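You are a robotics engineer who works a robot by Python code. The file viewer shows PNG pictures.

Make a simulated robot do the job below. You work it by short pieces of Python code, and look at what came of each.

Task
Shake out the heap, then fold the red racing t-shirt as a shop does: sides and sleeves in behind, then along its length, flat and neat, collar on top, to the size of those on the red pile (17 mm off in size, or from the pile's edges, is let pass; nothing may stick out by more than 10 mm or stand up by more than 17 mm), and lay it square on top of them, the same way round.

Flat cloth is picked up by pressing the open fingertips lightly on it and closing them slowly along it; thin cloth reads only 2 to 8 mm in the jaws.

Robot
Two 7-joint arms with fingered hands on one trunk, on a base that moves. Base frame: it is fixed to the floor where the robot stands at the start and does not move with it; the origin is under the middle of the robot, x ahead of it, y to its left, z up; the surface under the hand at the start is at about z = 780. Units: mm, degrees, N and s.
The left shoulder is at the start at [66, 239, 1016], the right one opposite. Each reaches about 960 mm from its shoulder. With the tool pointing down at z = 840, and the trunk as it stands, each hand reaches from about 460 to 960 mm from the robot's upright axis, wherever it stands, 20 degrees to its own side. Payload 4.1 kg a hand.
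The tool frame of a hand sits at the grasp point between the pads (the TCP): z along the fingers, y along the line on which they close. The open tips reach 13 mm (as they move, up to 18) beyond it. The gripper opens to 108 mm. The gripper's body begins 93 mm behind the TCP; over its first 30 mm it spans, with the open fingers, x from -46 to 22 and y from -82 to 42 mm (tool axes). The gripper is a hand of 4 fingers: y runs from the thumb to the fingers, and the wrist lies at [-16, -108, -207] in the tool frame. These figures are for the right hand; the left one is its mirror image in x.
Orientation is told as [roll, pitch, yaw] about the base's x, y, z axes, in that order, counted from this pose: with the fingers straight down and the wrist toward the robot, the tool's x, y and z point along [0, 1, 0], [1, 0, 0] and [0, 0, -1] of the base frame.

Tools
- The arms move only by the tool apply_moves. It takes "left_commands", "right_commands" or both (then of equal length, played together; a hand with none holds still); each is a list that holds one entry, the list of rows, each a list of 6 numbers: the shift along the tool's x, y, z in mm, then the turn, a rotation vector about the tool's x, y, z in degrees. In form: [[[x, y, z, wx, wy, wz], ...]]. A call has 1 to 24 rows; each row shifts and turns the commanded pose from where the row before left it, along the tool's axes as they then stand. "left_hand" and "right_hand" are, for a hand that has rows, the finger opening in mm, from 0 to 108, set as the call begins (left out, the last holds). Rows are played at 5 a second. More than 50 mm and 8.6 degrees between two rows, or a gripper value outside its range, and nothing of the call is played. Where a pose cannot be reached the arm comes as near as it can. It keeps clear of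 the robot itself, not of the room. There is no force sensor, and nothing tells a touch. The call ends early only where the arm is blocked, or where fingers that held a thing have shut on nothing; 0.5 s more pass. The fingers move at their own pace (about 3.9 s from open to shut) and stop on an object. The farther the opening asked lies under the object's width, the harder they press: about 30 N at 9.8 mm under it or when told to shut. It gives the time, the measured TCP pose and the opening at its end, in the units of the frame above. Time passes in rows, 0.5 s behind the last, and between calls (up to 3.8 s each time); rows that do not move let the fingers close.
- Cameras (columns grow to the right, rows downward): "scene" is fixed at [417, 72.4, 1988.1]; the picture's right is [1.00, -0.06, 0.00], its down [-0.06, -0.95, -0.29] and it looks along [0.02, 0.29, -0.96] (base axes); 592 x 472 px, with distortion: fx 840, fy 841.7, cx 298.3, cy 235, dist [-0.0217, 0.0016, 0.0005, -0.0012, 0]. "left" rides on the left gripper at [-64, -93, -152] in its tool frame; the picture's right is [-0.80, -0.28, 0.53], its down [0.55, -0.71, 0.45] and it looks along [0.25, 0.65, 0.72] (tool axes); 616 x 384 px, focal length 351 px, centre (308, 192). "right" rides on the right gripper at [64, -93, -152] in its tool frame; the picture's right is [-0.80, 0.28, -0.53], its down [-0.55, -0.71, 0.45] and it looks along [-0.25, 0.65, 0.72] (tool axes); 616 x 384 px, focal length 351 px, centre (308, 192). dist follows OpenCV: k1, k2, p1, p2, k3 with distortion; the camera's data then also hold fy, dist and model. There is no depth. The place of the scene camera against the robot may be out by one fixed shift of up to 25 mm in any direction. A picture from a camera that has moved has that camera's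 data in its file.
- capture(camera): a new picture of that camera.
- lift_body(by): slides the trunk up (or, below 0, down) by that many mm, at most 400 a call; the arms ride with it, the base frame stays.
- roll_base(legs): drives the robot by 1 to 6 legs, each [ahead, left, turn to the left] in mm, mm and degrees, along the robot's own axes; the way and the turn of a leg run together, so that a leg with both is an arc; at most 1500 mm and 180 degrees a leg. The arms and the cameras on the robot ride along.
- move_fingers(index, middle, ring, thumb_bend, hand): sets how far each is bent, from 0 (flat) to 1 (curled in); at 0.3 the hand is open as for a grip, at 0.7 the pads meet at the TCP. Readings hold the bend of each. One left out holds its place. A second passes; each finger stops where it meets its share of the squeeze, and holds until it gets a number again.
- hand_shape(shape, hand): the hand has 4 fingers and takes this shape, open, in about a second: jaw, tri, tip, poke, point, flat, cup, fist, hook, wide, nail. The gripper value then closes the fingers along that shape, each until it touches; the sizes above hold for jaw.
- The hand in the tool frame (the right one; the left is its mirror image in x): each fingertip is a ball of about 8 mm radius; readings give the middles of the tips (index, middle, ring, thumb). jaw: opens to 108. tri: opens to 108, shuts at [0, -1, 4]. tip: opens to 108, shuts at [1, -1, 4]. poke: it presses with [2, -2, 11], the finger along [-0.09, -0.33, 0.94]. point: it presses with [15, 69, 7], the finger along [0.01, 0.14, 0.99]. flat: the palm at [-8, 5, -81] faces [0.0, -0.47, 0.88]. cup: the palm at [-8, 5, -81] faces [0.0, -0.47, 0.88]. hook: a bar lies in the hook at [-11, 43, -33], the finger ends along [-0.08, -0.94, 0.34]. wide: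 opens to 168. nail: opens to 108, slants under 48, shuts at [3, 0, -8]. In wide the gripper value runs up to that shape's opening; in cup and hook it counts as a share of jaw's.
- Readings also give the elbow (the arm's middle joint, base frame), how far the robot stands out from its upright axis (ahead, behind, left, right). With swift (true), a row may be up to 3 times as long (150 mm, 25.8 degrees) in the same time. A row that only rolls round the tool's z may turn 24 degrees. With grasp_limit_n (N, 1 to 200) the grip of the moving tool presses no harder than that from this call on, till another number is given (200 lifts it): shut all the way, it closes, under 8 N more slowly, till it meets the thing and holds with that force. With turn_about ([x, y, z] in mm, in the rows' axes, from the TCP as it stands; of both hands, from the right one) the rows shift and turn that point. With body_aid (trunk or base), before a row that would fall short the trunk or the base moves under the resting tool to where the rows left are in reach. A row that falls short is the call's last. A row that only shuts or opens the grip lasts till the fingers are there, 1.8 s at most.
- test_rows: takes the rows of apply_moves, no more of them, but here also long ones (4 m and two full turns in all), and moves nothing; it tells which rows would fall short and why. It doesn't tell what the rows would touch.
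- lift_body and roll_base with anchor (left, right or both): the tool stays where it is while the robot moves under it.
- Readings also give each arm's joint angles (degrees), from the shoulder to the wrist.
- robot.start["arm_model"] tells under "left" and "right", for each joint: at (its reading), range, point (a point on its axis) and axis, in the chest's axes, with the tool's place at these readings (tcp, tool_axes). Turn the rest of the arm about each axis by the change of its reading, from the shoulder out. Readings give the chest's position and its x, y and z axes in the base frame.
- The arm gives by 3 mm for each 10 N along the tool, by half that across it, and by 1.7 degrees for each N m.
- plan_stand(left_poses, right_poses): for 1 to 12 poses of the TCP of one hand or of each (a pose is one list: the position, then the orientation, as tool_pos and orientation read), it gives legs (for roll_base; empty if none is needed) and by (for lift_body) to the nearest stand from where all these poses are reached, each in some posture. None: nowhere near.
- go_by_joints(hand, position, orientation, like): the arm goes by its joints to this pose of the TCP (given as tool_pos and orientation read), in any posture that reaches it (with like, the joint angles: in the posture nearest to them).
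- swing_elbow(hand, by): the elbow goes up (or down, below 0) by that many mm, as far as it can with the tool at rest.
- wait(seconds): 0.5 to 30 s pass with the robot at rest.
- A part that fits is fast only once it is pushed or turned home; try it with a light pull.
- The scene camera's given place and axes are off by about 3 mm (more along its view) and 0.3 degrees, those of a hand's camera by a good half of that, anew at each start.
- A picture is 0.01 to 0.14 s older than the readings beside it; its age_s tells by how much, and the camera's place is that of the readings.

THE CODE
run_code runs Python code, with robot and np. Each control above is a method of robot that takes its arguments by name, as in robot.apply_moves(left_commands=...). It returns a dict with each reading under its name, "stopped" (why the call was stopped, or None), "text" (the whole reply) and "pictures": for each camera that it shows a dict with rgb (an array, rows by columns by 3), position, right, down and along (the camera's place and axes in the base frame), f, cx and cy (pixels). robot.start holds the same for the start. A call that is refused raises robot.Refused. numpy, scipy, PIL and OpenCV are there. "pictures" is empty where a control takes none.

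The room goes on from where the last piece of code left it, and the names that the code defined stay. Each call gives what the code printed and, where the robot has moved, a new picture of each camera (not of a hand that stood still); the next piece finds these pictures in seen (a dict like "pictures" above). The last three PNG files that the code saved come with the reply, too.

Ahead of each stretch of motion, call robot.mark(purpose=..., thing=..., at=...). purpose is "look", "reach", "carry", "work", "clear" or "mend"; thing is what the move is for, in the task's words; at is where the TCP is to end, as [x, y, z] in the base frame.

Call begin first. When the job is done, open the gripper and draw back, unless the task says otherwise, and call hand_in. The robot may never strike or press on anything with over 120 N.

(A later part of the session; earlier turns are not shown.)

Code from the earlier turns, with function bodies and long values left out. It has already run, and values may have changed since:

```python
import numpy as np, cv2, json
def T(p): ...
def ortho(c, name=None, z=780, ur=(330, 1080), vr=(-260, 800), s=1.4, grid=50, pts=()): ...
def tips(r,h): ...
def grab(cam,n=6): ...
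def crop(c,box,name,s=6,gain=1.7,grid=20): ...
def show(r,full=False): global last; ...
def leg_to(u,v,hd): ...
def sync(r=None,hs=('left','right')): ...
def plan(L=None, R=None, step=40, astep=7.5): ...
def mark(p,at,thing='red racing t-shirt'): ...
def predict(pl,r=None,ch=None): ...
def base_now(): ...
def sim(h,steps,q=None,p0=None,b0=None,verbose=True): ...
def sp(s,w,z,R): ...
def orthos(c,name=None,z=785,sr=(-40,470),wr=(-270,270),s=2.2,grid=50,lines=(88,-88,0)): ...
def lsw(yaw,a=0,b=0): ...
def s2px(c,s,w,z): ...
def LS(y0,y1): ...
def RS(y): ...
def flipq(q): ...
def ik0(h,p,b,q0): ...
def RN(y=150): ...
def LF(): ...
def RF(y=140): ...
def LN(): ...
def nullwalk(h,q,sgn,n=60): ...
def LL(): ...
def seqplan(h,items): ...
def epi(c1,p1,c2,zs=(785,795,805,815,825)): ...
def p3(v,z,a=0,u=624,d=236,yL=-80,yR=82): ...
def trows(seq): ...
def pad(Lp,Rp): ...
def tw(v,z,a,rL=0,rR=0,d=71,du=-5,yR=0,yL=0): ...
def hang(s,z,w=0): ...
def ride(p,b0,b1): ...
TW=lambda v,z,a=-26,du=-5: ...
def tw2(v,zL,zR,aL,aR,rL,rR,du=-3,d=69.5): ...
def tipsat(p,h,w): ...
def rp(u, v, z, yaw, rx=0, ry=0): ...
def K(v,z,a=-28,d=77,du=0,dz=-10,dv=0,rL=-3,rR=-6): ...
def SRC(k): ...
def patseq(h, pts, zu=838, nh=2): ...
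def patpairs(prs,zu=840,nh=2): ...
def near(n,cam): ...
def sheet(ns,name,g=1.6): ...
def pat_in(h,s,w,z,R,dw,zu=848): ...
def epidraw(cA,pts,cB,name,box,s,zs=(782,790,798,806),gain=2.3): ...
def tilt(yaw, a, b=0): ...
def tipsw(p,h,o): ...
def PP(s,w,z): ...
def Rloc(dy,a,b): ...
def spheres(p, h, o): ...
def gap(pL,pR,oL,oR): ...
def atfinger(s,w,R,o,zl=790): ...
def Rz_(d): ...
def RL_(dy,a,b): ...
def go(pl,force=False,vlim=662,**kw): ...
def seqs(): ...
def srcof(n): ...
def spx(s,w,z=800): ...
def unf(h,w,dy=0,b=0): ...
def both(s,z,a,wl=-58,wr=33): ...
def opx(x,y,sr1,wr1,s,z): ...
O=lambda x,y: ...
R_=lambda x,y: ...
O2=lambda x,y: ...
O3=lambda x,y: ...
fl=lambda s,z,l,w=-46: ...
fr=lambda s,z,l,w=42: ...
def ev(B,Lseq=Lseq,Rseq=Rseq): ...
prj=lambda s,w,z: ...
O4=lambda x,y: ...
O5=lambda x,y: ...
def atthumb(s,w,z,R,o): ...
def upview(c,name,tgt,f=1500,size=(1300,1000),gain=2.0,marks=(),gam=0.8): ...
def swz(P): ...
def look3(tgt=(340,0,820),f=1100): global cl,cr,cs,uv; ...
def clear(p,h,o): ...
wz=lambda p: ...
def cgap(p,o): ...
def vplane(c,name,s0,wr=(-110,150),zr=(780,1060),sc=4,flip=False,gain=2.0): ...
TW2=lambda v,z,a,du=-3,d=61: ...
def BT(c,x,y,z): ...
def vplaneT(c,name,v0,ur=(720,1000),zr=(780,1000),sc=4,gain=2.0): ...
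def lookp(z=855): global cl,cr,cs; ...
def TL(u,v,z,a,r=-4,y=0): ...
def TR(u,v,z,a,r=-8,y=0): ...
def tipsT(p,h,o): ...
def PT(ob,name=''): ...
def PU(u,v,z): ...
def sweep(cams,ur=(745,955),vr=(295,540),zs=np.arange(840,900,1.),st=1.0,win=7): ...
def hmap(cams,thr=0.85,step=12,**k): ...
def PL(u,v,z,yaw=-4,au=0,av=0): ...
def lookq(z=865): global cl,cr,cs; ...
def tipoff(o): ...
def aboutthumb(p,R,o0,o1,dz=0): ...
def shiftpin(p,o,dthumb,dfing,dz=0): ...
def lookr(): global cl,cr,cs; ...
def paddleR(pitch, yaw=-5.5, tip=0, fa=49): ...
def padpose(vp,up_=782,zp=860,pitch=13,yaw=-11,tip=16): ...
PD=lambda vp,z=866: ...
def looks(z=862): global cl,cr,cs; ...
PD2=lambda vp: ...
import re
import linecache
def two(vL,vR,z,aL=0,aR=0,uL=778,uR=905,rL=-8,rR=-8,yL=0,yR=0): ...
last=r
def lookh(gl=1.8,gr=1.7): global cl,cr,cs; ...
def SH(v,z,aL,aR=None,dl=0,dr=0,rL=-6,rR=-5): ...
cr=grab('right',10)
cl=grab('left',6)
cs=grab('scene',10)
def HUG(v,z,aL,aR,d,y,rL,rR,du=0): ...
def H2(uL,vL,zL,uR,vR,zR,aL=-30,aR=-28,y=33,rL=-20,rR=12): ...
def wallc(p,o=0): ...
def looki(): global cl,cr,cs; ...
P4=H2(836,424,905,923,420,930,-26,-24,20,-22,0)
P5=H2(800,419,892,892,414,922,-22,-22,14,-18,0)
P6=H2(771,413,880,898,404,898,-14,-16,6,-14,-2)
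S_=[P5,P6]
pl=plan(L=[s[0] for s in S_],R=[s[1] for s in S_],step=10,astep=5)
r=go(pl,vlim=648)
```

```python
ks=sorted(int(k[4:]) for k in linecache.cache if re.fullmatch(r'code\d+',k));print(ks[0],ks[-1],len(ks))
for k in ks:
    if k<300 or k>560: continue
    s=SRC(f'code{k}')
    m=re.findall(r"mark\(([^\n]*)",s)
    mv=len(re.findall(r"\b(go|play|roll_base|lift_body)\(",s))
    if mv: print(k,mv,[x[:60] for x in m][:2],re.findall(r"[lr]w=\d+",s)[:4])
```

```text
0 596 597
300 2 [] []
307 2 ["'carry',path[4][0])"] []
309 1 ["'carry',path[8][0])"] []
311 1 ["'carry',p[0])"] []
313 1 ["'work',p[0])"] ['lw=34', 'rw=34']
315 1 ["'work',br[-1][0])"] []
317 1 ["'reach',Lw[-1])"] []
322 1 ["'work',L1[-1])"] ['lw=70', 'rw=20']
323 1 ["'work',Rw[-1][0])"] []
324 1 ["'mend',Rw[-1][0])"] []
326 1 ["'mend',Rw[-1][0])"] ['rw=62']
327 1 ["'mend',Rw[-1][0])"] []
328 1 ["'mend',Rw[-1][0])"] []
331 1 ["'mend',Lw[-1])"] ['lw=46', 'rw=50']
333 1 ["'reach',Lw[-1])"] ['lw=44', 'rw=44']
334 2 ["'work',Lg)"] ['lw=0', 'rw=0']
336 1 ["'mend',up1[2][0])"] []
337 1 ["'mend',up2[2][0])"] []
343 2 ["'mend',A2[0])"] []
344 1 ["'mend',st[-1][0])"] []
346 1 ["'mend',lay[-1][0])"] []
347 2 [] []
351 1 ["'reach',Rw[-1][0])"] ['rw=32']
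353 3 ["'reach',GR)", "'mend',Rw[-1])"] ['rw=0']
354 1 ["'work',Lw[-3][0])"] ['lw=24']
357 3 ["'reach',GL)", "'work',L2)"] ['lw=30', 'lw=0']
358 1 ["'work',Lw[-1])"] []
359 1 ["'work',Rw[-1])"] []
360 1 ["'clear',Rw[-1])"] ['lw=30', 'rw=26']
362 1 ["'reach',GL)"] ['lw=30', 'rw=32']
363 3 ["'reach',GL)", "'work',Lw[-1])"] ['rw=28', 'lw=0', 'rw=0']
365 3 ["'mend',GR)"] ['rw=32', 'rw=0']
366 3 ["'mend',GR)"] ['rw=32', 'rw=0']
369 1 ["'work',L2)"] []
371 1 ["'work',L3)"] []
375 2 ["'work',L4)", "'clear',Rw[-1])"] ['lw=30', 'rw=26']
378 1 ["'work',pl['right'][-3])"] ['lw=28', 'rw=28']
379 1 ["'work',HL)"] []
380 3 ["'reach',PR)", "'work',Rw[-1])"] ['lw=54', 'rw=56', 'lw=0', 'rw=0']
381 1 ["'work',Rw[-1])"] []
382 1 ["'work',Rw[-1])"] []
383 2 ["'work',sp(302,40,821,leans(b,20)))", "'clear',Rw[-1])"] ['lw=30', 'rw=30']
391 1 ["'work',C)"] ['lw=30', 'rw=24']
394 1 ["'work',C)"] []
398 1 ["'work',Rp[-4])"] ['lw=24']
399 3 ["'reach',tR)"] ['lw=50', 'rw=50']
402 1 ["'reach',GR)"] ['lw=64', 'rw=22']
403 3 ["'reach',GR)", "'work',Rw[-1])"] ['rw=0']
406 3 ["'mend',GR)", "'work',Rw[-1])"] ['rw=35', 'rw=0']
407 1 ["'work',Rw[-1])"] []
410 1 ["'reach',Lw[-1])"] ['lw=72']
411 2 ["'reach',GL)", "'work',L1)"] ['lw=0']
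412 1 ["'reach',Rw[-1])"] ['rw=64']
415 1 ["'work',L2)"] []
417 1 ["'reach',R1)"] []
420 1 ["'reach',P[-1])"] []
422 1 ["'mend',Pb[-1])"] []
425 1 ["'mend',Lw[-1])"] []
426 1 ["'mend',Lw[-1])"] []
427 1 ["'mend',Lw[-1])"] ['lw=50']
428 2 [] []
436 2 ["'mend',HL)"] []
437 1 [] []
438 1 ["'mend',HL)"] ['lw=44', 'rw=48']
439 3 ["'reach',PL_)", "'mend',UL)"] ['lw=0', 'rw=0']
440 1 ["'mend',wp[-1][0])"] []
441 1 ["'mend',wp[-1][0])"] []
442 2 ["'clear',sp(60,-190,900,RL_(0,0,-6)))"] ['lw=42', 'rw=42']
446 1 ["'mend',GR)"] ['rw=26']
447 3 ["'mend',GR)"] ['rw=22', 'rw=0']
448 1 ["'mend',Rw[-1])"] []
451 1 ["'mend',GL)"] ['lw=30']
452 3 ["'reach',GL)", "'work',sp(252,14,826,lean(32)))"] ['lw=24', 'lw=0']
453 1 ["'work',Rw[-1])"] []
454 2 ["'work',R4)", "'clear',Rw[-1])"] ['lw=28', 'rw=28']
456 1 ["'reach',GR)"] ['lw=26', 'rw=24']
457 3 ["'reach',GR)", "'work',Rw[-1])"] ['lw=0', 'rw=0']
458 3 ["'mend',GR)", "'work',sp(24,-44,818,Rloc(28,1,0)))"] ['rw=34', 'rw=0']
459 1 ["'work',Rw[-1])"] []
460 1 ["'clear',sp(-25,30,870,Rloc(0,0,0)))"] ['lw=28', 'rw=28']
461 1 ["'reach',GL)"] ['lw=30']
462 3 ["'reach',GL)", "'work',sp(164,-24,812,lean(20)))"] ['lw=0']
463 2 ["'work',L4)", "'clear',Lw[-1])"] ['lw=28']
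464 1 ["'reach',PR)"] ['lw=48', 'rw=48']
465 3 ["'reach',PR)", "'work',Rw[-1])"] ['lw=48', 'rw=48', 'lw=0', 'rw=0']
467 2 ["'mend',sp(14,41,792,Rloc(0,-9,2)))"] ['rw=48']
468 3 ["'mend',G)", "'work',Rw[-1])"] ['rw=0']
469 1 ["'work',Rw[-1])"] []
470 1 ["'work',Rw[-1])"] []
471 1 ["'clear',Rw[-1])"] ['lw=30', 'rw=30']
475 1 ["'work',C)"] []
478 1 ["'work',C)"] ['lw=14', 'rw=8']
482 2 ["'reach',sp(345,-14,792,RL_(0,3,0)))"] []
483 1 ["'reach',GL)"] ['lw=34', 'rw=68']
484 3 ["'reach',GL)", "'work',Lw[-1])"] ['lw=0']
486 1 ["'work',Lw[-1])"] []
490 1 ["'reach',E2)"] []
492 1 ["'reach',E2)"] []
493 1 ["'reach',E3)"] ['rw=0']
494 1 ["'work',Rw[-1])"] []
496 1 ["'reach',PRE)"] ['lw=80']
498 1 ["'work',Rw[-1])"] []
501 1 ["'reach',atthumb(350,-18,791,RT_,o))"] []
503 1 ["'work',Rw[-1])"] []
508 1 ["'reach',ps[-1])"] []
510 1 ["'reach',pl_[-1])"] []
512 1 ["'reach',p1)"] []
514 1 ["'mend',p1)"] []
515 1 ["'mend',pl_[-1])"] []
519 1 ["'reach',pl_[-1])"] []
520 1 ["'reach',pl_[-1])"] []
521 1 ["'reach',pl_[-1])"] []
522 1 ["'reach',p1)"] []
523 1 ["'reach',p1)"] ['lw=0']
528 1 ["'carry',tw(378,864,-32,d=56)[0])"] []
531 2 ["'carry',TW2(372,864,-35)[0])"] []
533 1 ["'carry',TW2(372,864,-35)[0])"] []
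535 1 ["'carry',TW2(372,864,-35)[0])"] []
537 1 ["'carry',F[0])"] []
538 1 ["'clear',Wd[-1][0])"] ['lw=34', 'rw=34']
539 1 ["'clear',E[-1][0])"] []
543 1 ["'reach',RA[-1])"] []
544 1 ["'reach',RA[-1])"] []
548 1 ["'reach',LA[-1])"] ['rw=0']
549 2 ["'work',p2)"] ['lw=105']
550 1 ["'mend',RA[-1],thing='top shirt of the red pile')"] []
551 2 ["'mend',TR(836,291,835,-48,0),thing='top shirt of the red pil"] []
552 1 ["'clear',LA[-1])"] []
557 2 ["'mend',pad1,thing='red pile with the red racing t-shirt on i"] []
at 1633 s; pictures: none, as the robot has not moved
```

```python
SO=np.array([648.,-132.]);SA=3.0;yl=-90+SA;yf=90+SA
def G2(s,z,a=-14,d=66,w=0,y=6,rL=-6,rR=-3,ds=-2):
    return sp(s,w-d,z,lsw(yl+y,a,rL)),sp(s+ds,w+d,z,lsw(yf-y,a,rR))
def K2(uc,v,z,a,y=6,dy=0):
    t=np.radians(-3.7+dy);e=np.array([np.cos(t),np.sin(t)])*66
    return TL(uc-e[0],v-e[1],z,a,-8,y+dy),TR(uc+e[0],v+e[1]-2,z,a,-4,-y+dy)
UP=[K2(841,440,935,-20),K2(846,470,1010,-24),K2(847,470,1090,-24),K2(845,442,1160,-20),K2(836,402,1222,-16),K2(815,375,1256,-14),K2(745,320,1256,-14,dy=10)]
bT=np.array([100,35,10,base_now()[3]]);A2=tuple(ride(p,base_now(),bT) for p in UP[-1]);print([T(p[0]).round(0) for p in A2])
LAY=[G2(40,1215),G2(-25,1180,-12),G2(30,1120,-8),G2(200,965,-3),G2(335,838,0),G2(370,806,2)]
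for i,h in enumerate(('left','right')):
    sim(h,[(p[i],None) for p in UP]+[(A2[i],bT)]+[(p[i],None) for p in LAY])
print([gap(*p,0,0)[0] for p in UP+LAY],[wallc(p[1])[0] for p in UP])
trows(UP)
```

```text
[array([ 685.,   35., 1256.]), array([ 816.,   20., 1256.])]
  l [775. 444. 935.] q [  96.   25. -105.   50.  -46.   60.   99.] el [ 453.  596. 1234.] vmax 596 marg 42 err 0.0
  l [ 780.  474. 1010.] q [ 102.   27. -105.   48.  -46.   68.   98.] el [ 446.  594. 1277.] vmax 596 marg 42 err 0.0
  l [ 781.  474. 1090.] q [ 108.   28. -104.   43.  -43.   76.   97.] el [ 441.  581. 1313.] vmax 589 marg 39 err 0.0
  l [ 779.  446. 1160.] q [ 111.   26. -102.   37.  -39.   83.   97.] el [ 441.  560. 1335.] vmax 572 marg 32 err 0.0
  l [ 770.  406. 1222.] q [ 115.   23. -100.   31.  -35.   88.   99.] el [ 441.  533. 1356.] vmax 548 marg 27 err 0.0
  l [ 749.  379. 1256.] q [118.  25. -98.  36. -34.  88. 103.] el [ 429.  535. 1378.] vmax 535 marg 27 err 0.0
  l [ 679.  313. 1256.] q [124.  35. -96.  66. -38.  69. 128.] el [ 381.  572. 1429.] vmax 572 marg 38 err 0.0
  l [ 685.   35. 1256.] q [124.  35. -96.  66. -38.  69. 128.] el [ 448.  350. 1429.] vmax 542 marg 44 err 0.0
  l [ 580.  -96. 1215.] q [134.  25. -99.  78. -38.  57. 155.] el [ 429.  266. 1463.] vmax 335 marg 17 err 0.0
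  l [ 583. -160. 1180.] q [133.  16. -99.  71. -37.  53. 156.] el [ 442.  212. 1439.] vmax 240 marg 16 err 0.0
  l [ 581. -105. 1120.] q [ 127.   24. -101.   87.  -44.   40.  159.] el [ 458.  279. 1427.] vmax 279 marg 13 err 0.0
  l [572.  64. 965.] q [ 111.   42. -113.  109.  -61.   20.  154.] el [ 465.  432. 1351.] vmax 432 marg 13 err 0.0
  l [565. 199. 838.] q [  85.   58. -110.  109.  -64.   18.  128.] el [ 412.  559. 1219.] vmax 559 marg 21 err 0.0
  l [563. 234. 806.] q [  74.   62. -104.  106.  -59.   21.  115.] el [ 378.  589. 1173.] vmax 589 marg 38 err 0.0
  r [907. 434. 935.] q [ 75.  38. -85.  47. -27.  36. 107.] el [ 658.   24. 1130.] vmax 24 marg 45 err 0.0
  r [ 912.  464. 1010.] q [ 80.  37. -84.  44. -25.  38. 110.] el [ 660.   43. 1161.] vmax 43 marg 42 err 0.0
  r [ 913.  464. 1090.] q [ 87.  39. -86.  43. -25.  42. 116.] el [ 660.   45. 1209.] vmax 45 marg 41 err 0.0
  r [ 911.  436. 1160.] q [ 95.  42. -90.  42. -27.  49. 122.] el [ 654.   36. 1263.] vmax 39 marg 40 err 0.0
  r [ 902.  396. 1222.] q [102.  46. -93.  43. -29.  57. 127.] el [ 644.   18. 1308.] vmax 26 marg 41 err 0.0
  r [ 881.  369. 1256.] q [106.  51. -94.  48. -31.  59. 131.] el [ 633.  -10. 1337.] vmax -10 marg 41 err 0.0
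  r [ 811.  325. 1256.] q [106.  63. -91.  68. -33.  58. 128.] el [ 617.  -86. 1344.] vmax -51 marg 42 err 0.0
  r [ 816.   20. 1256.] q [106.  63. -91.  68. -33.  58. 128.] el [ 541. -342. 1344.] vmax -120 marg 44 err 0.0
  r [ 712.  -91. 1215.] q [ 98.  83. -87.  90. -29.  62. 119.] el [ 463. -455. 1318.] vmax -375 marg 46 err 0.0
  r [ 715. -156. 1180.] q [ 93.  88. -88.  89. -29.  65. 111.] el [ 437. -480. 1305.] vmax -469 marg 50 err 0.0
  r [ 712. -101. 1120.] q [ 92.  83. -91.  95. -35.  55. 116.] el [ 466. -461. 1298.] vmax -461 marg 49 err 0.0
  r [704.  69. 965.] q [  92.   59. -101.   95.  -50.   32.  133.] el [ 570. -341. 1262.] vmax -341 marg 39 err 0.0
  r [696. 204. 838.] q [  89.   33. -108.   79.  -53.   22.  140.] el [ 613. -190. 1197.] vmax -190 marg 32 err 0.0
  r [695. 239. 806.] q [  88.   26. -110.   71.  -53.   23.  142.] el [ 612. -144. 1176.] vmax -144 marg 30 err 0.0
[50, 50, 50, 50, 49, 49, 47, 49, 49, 48, 48, 48, 48] [54, 49, 48, 50, 59, 80, 136]
every row is in reach
left fingertips at the last pose, as now bent (base frame): [[506.0, 540.0, 1248.0], [523.0, 554.0, 1255.0], [534.0, 561.0, 1261.0], [506.0, 554.0, 1255.0]]
right fingertips at the last pose, as now bent (base frame): [[617.0, 611.0, 1253.0], [634.0, 616.0, 1254.0], [655.0, 617.0, 1258.0], [630.0, 601.0, 1253.0]]
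at 1633 s; pictures: scene
```

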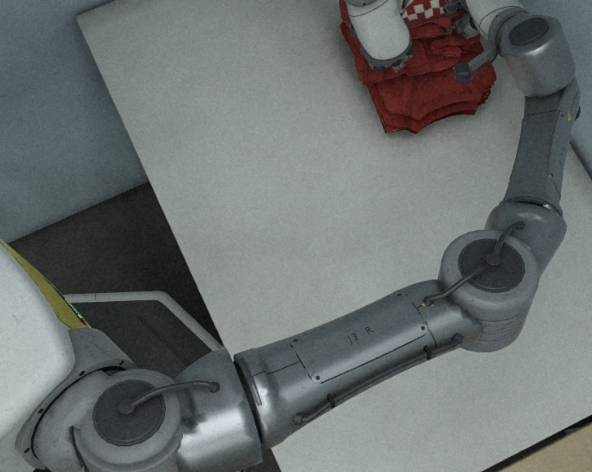

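```python
mark('mend',UP[-1][0])
pl=plan(L=[p[0] for p in UP[:6]],R=[p[1] for p in UP[:6]],step=[16,18,20,20,18,14],astep=4);print(len(pl['left']))
r=go(pl,vlim=645)
cl=grab('left',3);cr=grab('right',3);cs=grab('scene',4)
crop(cs,(300,0,592,200),'a.png',s=4,gain=2.2,grid=10)
```

```text
27
t=1640.4 stopped=None
 left: uvz=[ 749.4  381.1 1255.5] rpy_t=[  8.5  13.8 -86.5] w=0.0 q=[119.0, 26.6, -97.7, 38.6, -34.4, 87.0, 104.2] el=[ 423.  541. 1383.]
 right: uvz=[ 881.5  369.3 1257. ] rpy_t=[ -1.4 -14.6  80.3] w=0.0 q=[106.4, 52.1, -93.7, 50.3, -31.9, 58.0, 132.0] el=[ 632.  -17. 1341.]
 base uv=[107. 191.] hd=22.0 chest z=1168.8
 err {'left': [0.3, 1.8, -0.5], 'right': [0.7, 0.5, 1.0]}
at 1643 s; pictures: scene, right, left, a.png
```

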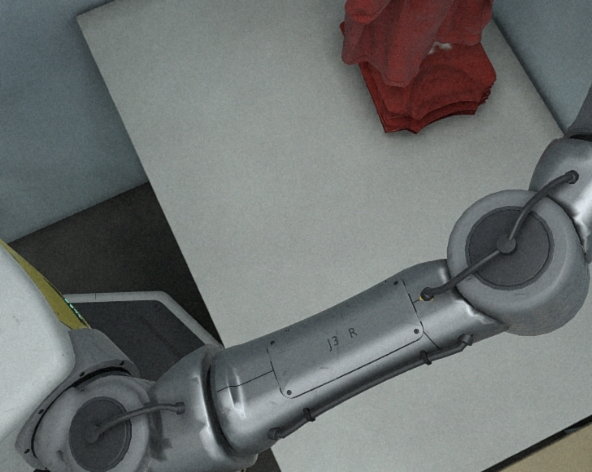

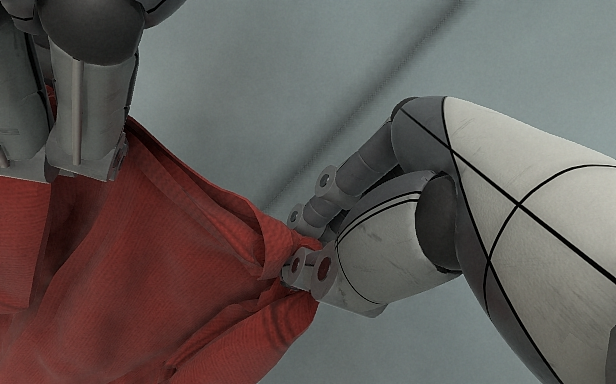

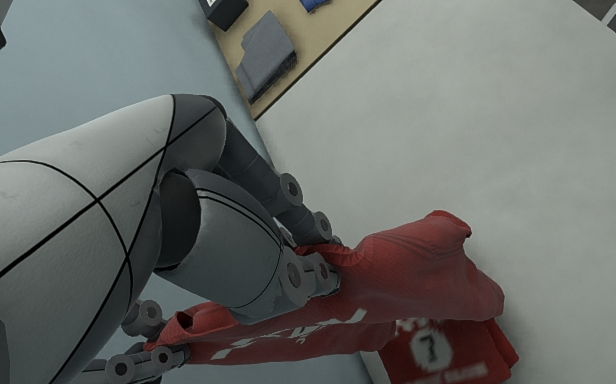

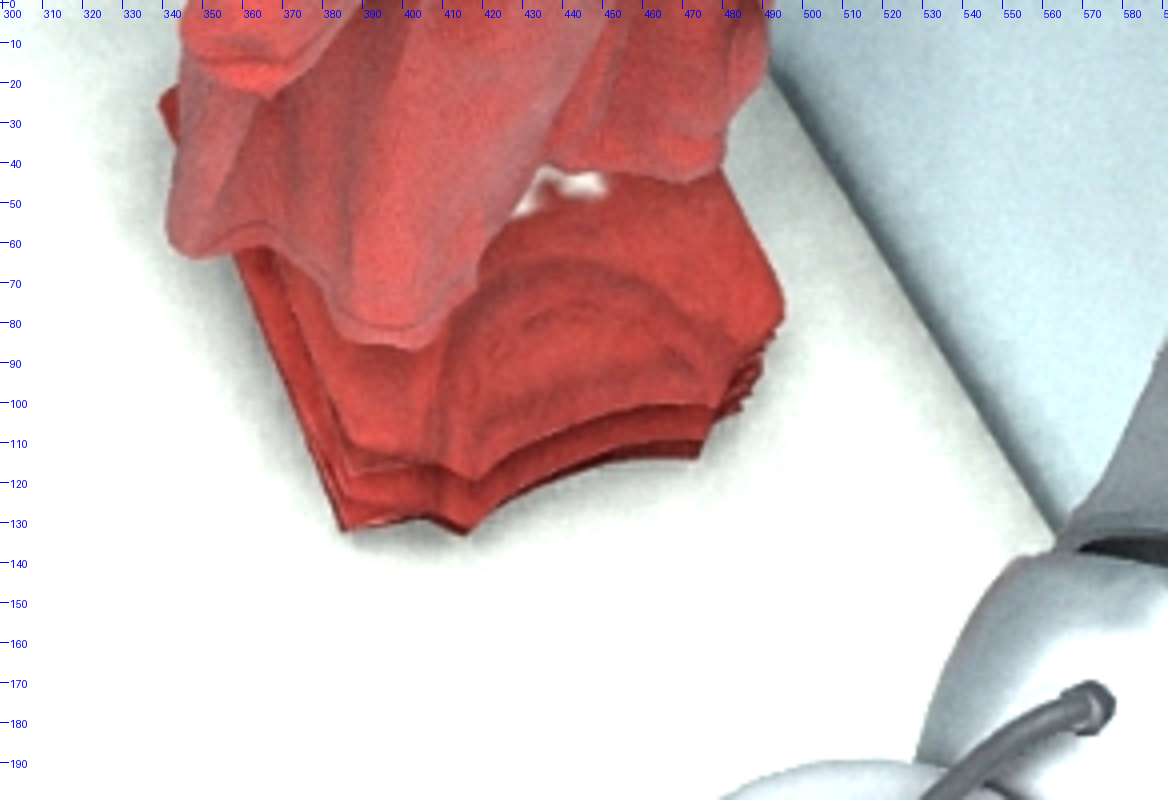

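```python
A1=K2(740,330,1256,-14,dy=12)
mark('mend',G2(40,1215)[0])
r=go(plan(L=[A1[0]],R=[A1[1]],step=14,astep=4),vlim=645,quiet=True)
r=robot.roll_base(legs=[leg_to(100,25,10)]);last=r;show(r);sync()
cl=grab('left',3);cr=grab('right',3);cs=grab('scene',4)
crop(cs,(300,130,592,472),'a.png',s=3,gain=2.0,grid=20)
```

```text
t=1648.2 stopped=None
 left: uvz=[ 681.8   34.4 1256.1] rpy_t=[ 11.4  11.6 -86.7] w=0.0 q=[126.0, 37.9, -97.9, 70.7, -37.9, 66.7, 129.9] el=[ 435.  354. 1438.]
 right: uvz=[ 813.9   22.5 1257.5] rpy_t=[ -4.6 -14.   80.6] w=0.0 q=[106.0, 61.9, -89.5, 69.0, -33.7, 57.6, 128.4] el=[ 544. -348. 1347.]
 base uv=[96. 27.] hd=9.8 chest z=1169.2
at 1653 s; pictures: scene, right, left, a.png
```

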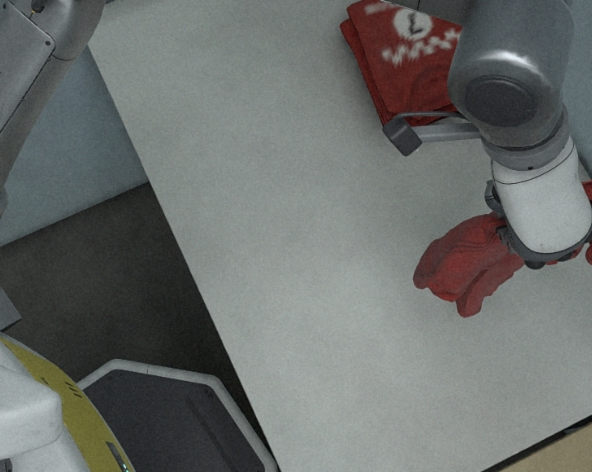

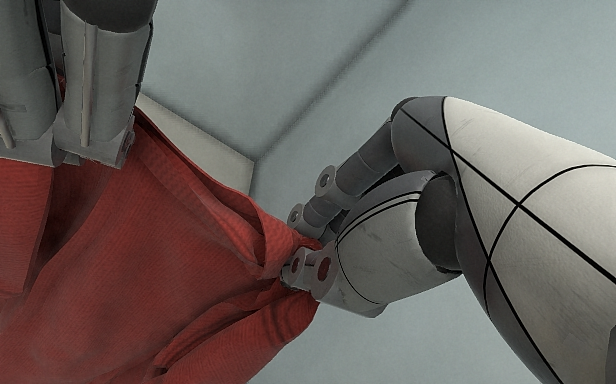

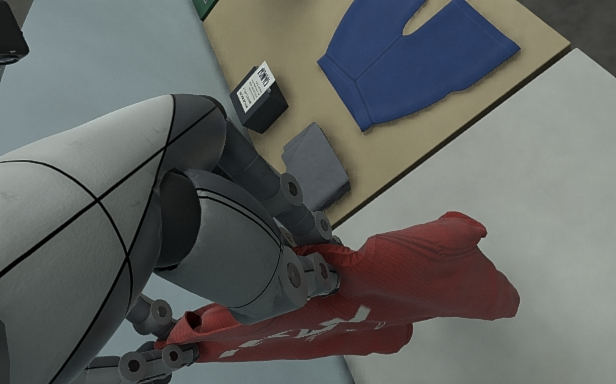

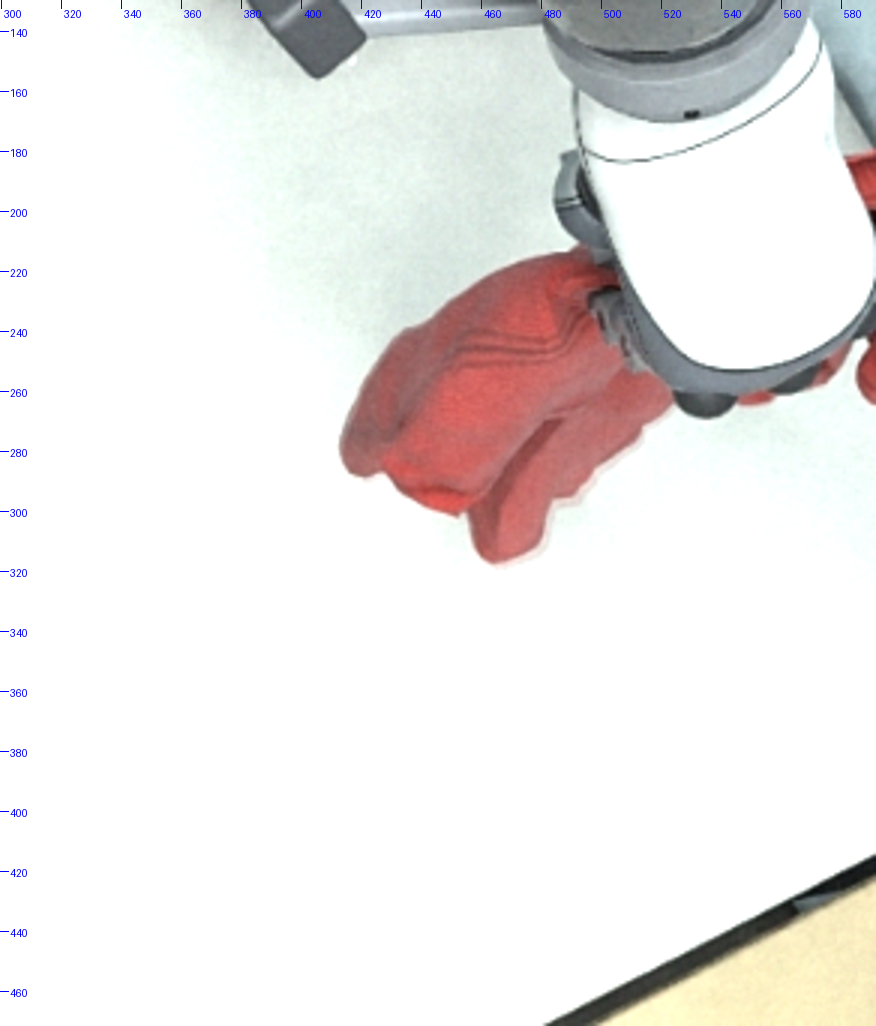

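```python
SO=np.array([675.,-132.]);SA=2.0;yl=-90+SA;yf=90+SA
PRE=[G2(70,1232,-13,w=30,y=4),G2(-8,1200,-12,y=2)]
LAY=[G2(0,1180,-11,y=2),G2(45,1132,-9,y=2),G2(205,978,-3,y=0,d=67),G2(345,845,0,y=0,d=67.5),G2(388,810,2,y=0,d=67.5)]
for i,h in enumerate(('left','right')): sim(h,[(p[i],None) for p in PRE+LAY])
trows(PRE+LAY)
mark('mend',LAY[-1][0])
r=go(plan(L=[p[0] for p in PRE],R=[p[1] for p in PRE],step=[18,12],astep=4))
cl=grab('left',2);cr=grab('right',2);cs=grab('scene',2)
crop(cs,(330,250,592,472),'a.png',s=4,gain=2.0,grid=20)
```

```text
l [ 637.  -63. 1232.] q [129.  27. -99.  69. -35.  63. 142.] el [ 444.  279. 1442.] vmax 328 marg 30 err 0.0
  l [ 609. -142. 1200.] q [130.  18. -98.  66. -35.  59. 146.] el [ 450.  221. 1429.] vmax 251 marg 26 err 0.0
  l [ 609. -134. 1180.] q [128.  19. -99.  71. -36.  55. 146.] el [ 455.  235. 1424.] vmax 235 marg 26 err 0.0
  l [ 607.  -89. 1132.] q [ 124.   26. -100.   82.  -40.   47.  147.] el [ 465.  288. 1411.] vmax 288 marg 25 err 0.0
  l [601.  71. 978.] q [ 104.   45. -105.  102.  -53.   31.  135.] el [ 464.  449. 1314.] vmax 449 marg 26 err 0.0
  l [596. 210. 845.] q [  80.   58. -103.  101.  -53.   30.  109.] el [ 404.  557. 1197.] vmax 557 marg 40 err 0.0
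  l [594. 253. 810.] q [ 71.  61. -99.  98. -49.  32.  97.] el [ 374.  581. 1160.] vmax 581 marg 46 err 0.0
  r [ 769.  -61. 1232.] q [100.  71. -87.  74. -29.  67. 118.] el [ 512. -406. 1322.] vmax -375 marg 48 err 0.0
  r [ 741. -140. 1200.] q [ 95.  81. -86.  81. -29.  69. 110.] el [ 470. -459. 1307.] vmax -434 marg 46 err 0.0
  r [ 741. -132. 1180.] q [ 94.  81. -87.  83. -30.  67. 111.] el [ 473. -458. 1303.] vmax -458 marg 48 err 0.0
  r [ 739.  -87. 1132.] q [ 92.  77. -89.  87. -34.  59. 113.] el [ 493. -443. 1293.] vmax -443 marg 56 err 0.0
  r [735.  73. 978.] q [ 90.  54. -97.  85. -44.  41. 123.] el [ 578. -327. 1248.] vmax -327 marg 49 err 0.0
  r [730. 213. 845.] q [  85.   29. -102.   66.  -47.   33.  126.] el [ 609. -179. 1168.] vmax -179 marg 45 err 0.0
  r [729. 256. 810.] q [  84.   20. -104.   56.  -46.   34.  125.] el [ 601. -124. 1141.] vmax -124 marg 43 err 0.0
every row is in reach
left fingertips at the last pose, as now bent (base frame): [[450.0, 451.0, 803.0], [469.0, 463.0, 807.0], [481.0, 469.0, 812.0], [452.0, 467.0, 806.0]]
right fingertips at the last pose, as now bent (base frame): [[569.0, 513.0, 802.0], [586.0, 519.0, 804.0], [606.0, 522.0, 810.0], [582.0, 504.0, 806.0]]
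t=1657.1 stopped=None
 left: uvz=[ 610.7 -142.8 1199.8] rpy_t=[  6.3  11.7 -85. ] w=0.0 q=[130.6, 19.2, -97.7, 68.8, -35.4, 58.4, 147.0] el=[ 450.  225. 1434.]
 right: uvz=[ 741.1 -139.8 1199.6] rpy_t=[ -2.7 -12.   90.4] w=0.0 q=[94.5, 82.3, -84.5, 83.4, -30.1, 68.5, 112.3] el=[ 471. -466. 1308.]
 base uv=[96. 27.] hd=9.8 chest z=1169.2
 err {'left': [1.4, -0.5, -0.2], 'right': [-0.2, -0.1, -0.4]}
at 1659 s; pictures: scene, right, left, a.png
```

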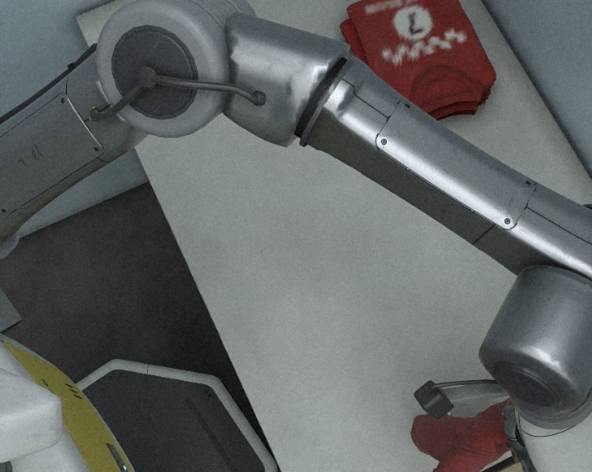

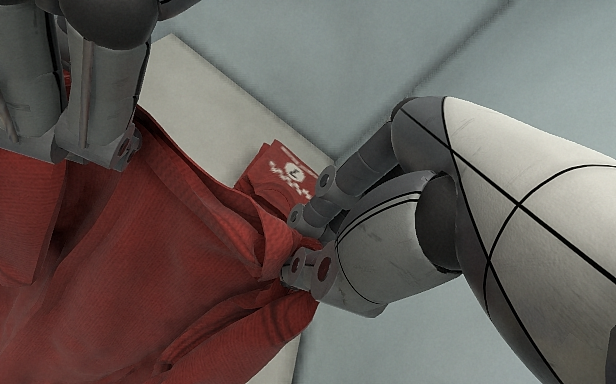

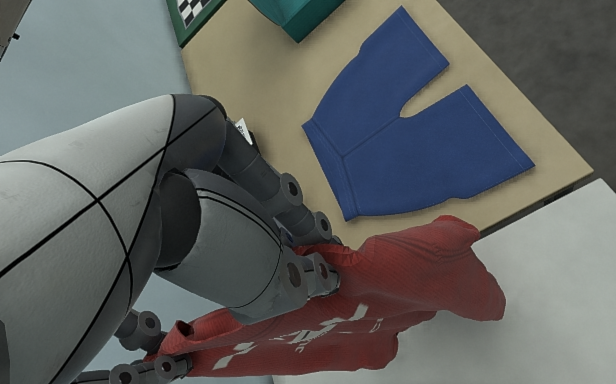

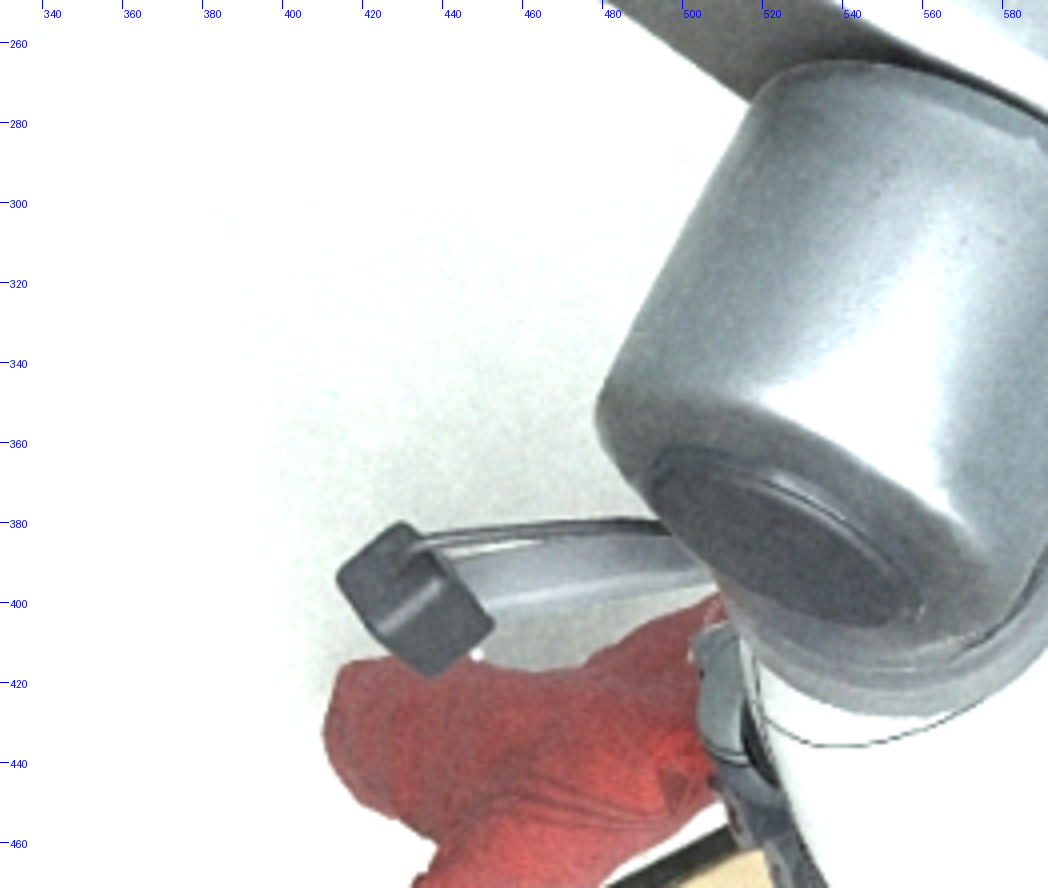

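```python
PT([(cs,414,416),(cl,503,318)],'near hem corner')
r=go(plan(L=[p[0] for p in LAY],R=[p[1] for p in LAY],step=[11,18,28,28,16],astep=4))
def lookt(z=785,sr=(-60,480)):
    global cl,cr,cs
    cs=grab('scene',6);cl=grab('left',2);cr=grab('right',2)
    print(orthos(cs,'o.png',z=z,sr=sr))
lookt()
```

```text
near hem corner [583.3 -79.5 833.2] [[1.3, 1.8], [1.6, 2.2]]
t=1666.8 stopped=None
 left: uvz=[594.8 254.  808.8] rpy_t=[  5.9  -1.9 -88. ] w=0.0 q=[71.4, 62.3, -99.1, 99.0, -50.2, 31.9, 98.2] el=[ 373.  581. 1163.]
 right: uvz=[729.9 255.7 809.2] rpy_t=[-3.1  1.9 91.8] w=0.0 q=[85.0, 20.8, -103.9, 58.5, -47.3, 32.3, 127.8] el=[ 608. -130. 1147.]
 base uv=[96. 27.] hd=9.8 chest z=1168.6
 err {'left': [0.8, 0.5, -1.2], 'right': [0.9, -0.4, -0.8]}
{40: (-79, -36), 70: (-121, -15), 100: (-115, 51), 130: (-125, 82), 160: (-131, 97), 190: (-133, 111), 220: (-137, 115), 250: (-138, 135), 280: (-146, 134), 310: (-136, 116), 340: (-125, 96), 370: (-109, 73), 400: (-90, 69)}
at 1667 s; pictures: scene, right, left, o.png
```

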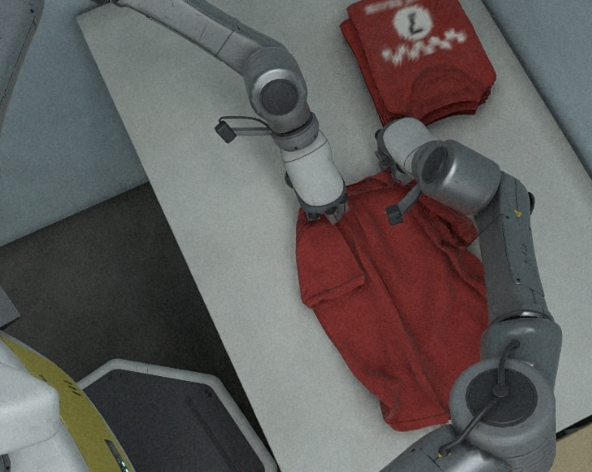

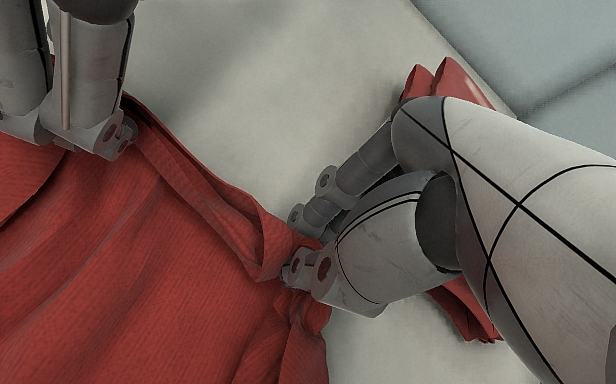

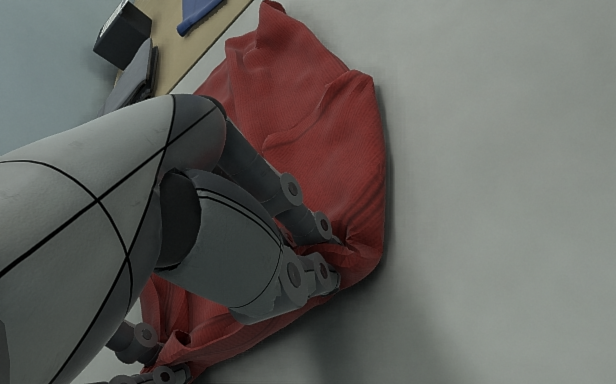

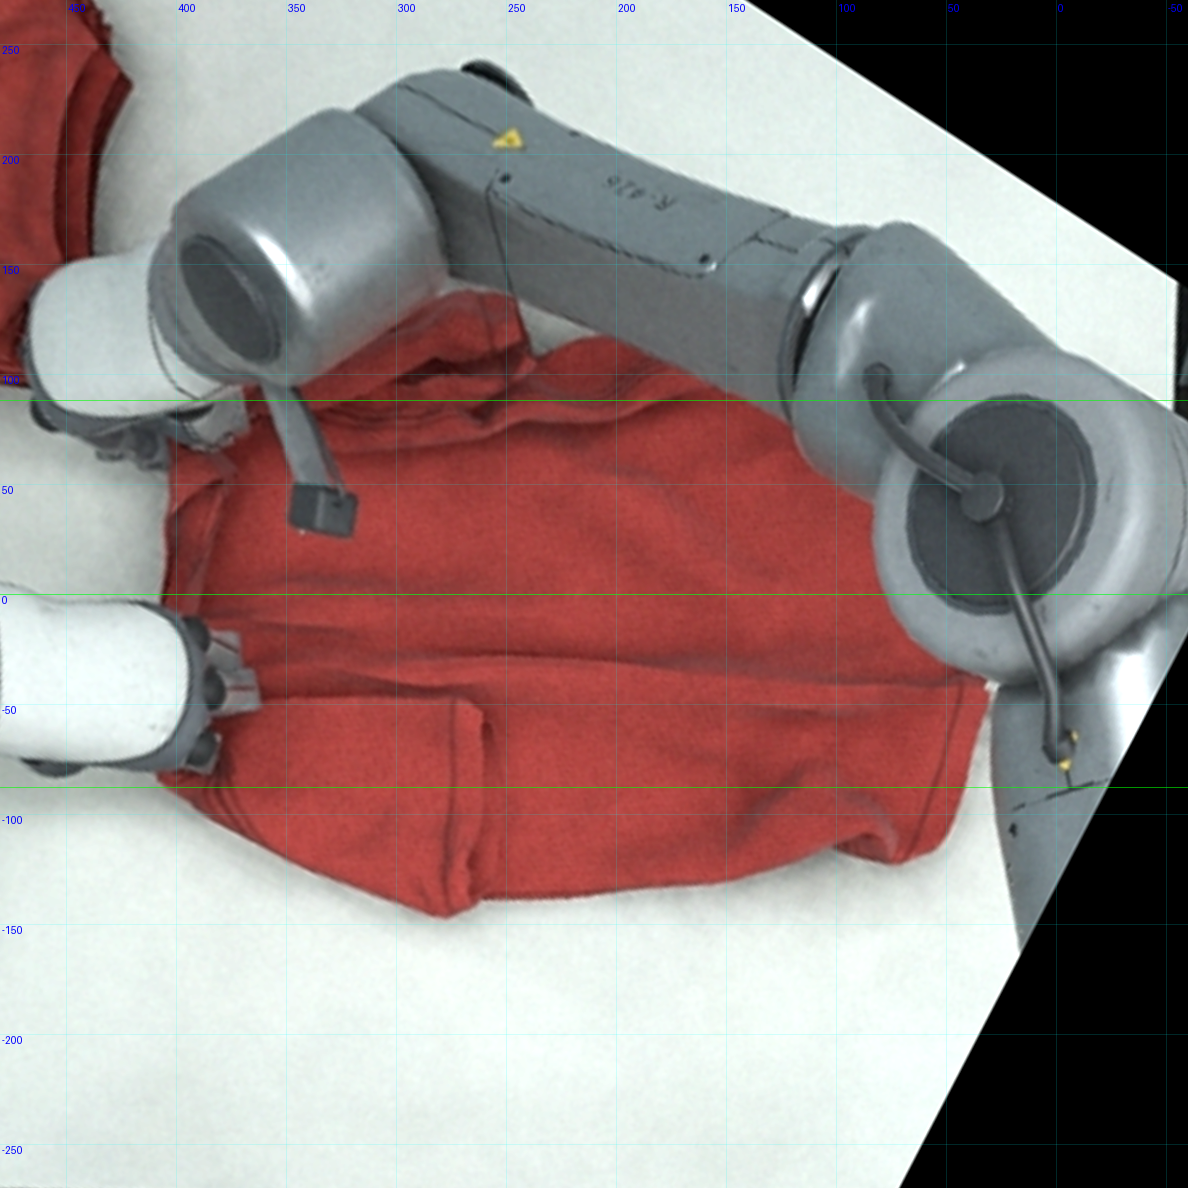

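```python
fl=lambda s,z,a,w=-67:sp(s,w,z,lsw(yl,a,-3))
fr=lambda s,z,a,w=67:sp(s,w,z,lsw(yf,a,-3))
Lw=[fl(388,804,2),fl(389,803,0),fl(390,803,-2),fl(393,803,-5),fl(398,804,-7),fl(406,804,-8),fl(416,804,-8),fl(426,804,-8),fl(436,805,-8),fl(442,815,-8),fl(440,838,-6),fl(425,865,-4)]
Rw=[fr(386,804,2),fr(387,803,0),fr(388,803,-2),fr(391,803,-5,66),fr(396,803,-7,64),fr(404,803,-8,60),fr(414,803,-8,56),fr(424,803,-8,52),fr(432,805,-8,49),fr(436,817,-8,48),fr(432,842,-6,48),fr(415,870,-4,52)]
print([tipsT(p,'right',30)[2] for p in Rw[5:10]],min(gap(a,b,30,30)[0] for a,b in zip(Lw,Rw)))
mark('clear',Rw[-1])
r=go({'left':Lw,'right':Rw},lw=30,rw=30,quiet=True)
HL=sp(120,-190,900,lsw(yl+4,-4,-8));HR=sp(-10,150,900,lsw(yf+10,-6,2))
pl=plan(L=[sp(300,-130,895,lsw(yl+2,-4,-6)),HL],R=[sp(250,110,900,lsw(yf+4,-4,0)),HR],step=36,astep=5);predict(pl)
mark('reach',HL,thing='hem corners of the red racing t-shirt')
r=go(pl,lw=44,rw=44)
lookt()
```

```text
[[748.0, 297.0, 808.0], [744.0, 307.0, 808.0], [739.0, 317.0, 808.0], [736.0, 325.0, 810.0], [735.0, 329.0, 822.0]] 39
left q [ 134.   12. -137.  119.  -57.  -17.  171.] elbow [ 452.  189. 1426.] vmax 579.0 zmin 1225.0 err 0.0
right q [ 72.  58. -88.  55. -32.  71.  82.] elbow [ 566. -382. 1156.] vmax -164.0 zmin 1156.0 err 0.0
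t=1674.0 stopped=None
 left: uvz=[482.6 -19.7 899.4] rpy_t=[  8.2   3.5 -83.8] w=43.6 q=[132.0, 14.7, -135.8, 119.6, -50.1, -15.9, 162.0] el=[ 458.  209. 1420.]
 right: uvz=[ 825.2 -137.9  900.2] rpy_t=[  0.9  -6.3 101.7] w=41.0 q=[71.8, 58.5, -88.2, 55.9, -32.1, 70.8, 82.1] el=[ 562. -385. 1160.]
 base uv=[96. 27.] hd=9.8 chest z=1168.6
 err {'left': [1.7, -1.0, -0.6], 'right': [-0.0, -1.1, 0.2]}
{40: (-70, 87), 70: (-122, 138), 100: (-117, 133), 130: (-126, 130), 160: (-132, 127), 190: (-130, 121), 220: (-135, 115), 250: (-119, 134), 280: (-56, 139), 310: (-40, 130), 340: (-47, 121), 370: (-45, 111), 400: (-39, 100)}
at 1674 s; pictures: scene, right, left, o.png
```

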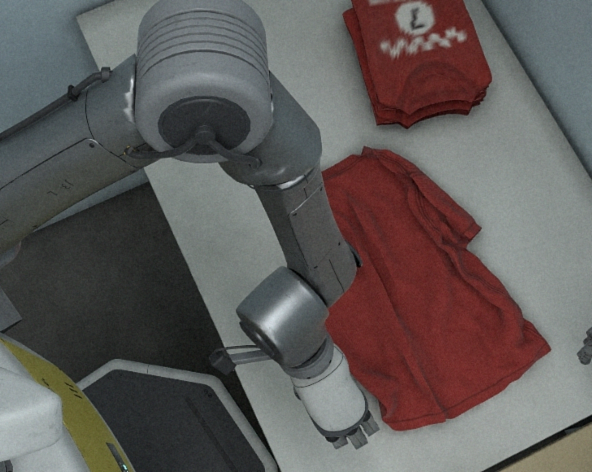

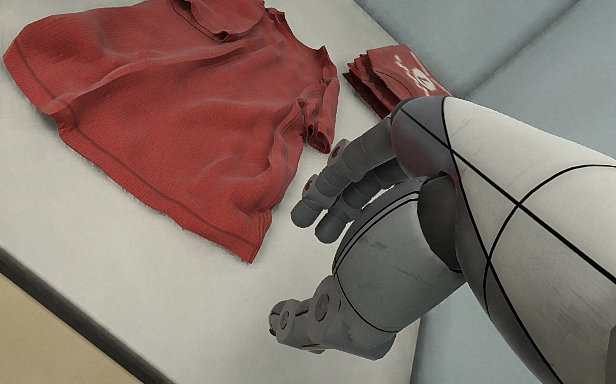

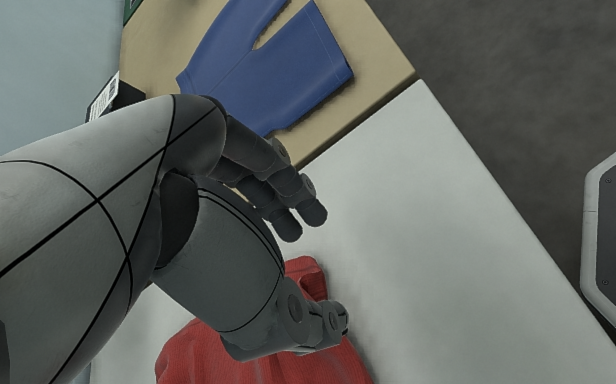

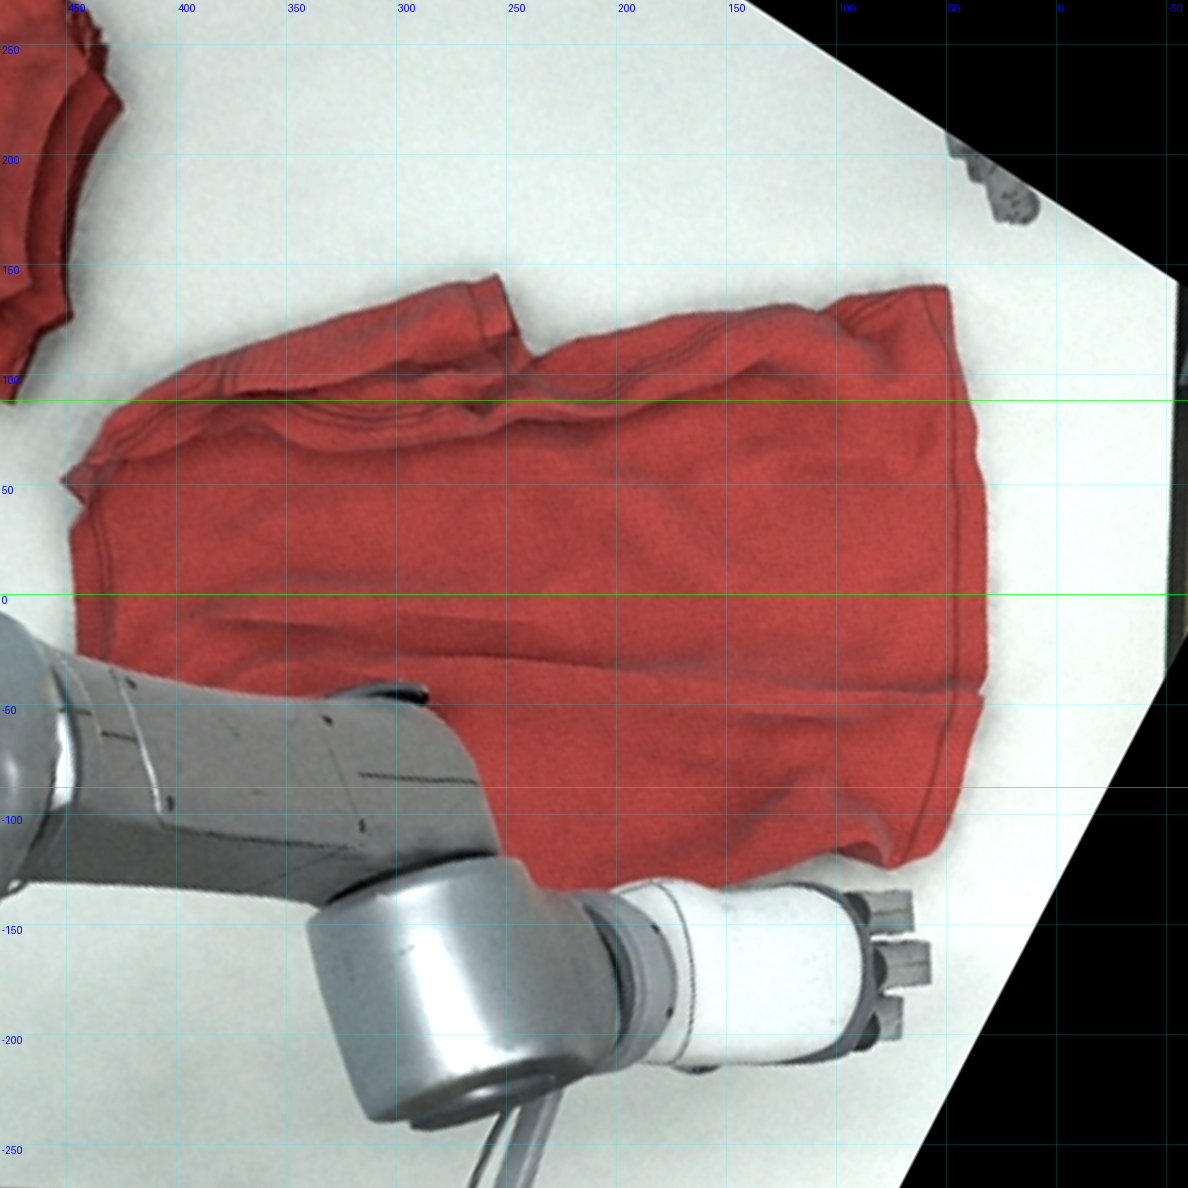

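```python
crop(cs,(330,0,510,140),'a.png',s=7,gain=2.4,grid=10)
ortho(cs,'b.png',z=830,ur=(720,990),vr=(260,600),s=3.4,grid=20)
print([BT(cs,*p,785) for p in [(384,132),(415,133),(376.5,124),(408,128),(473,113),(467,113)]])
crop(cr,(0,0,450,280),'c.png',s=2.8,gain=1.9)
```

```text
[[750.0, 329.0], [793.0, 307.0], [746.0, 346.0], [787.0, 319.0], [892.0, 298.0], [883.0, 302.0]]
at 1674 s; pictures: a.png, b.png, c.png
```

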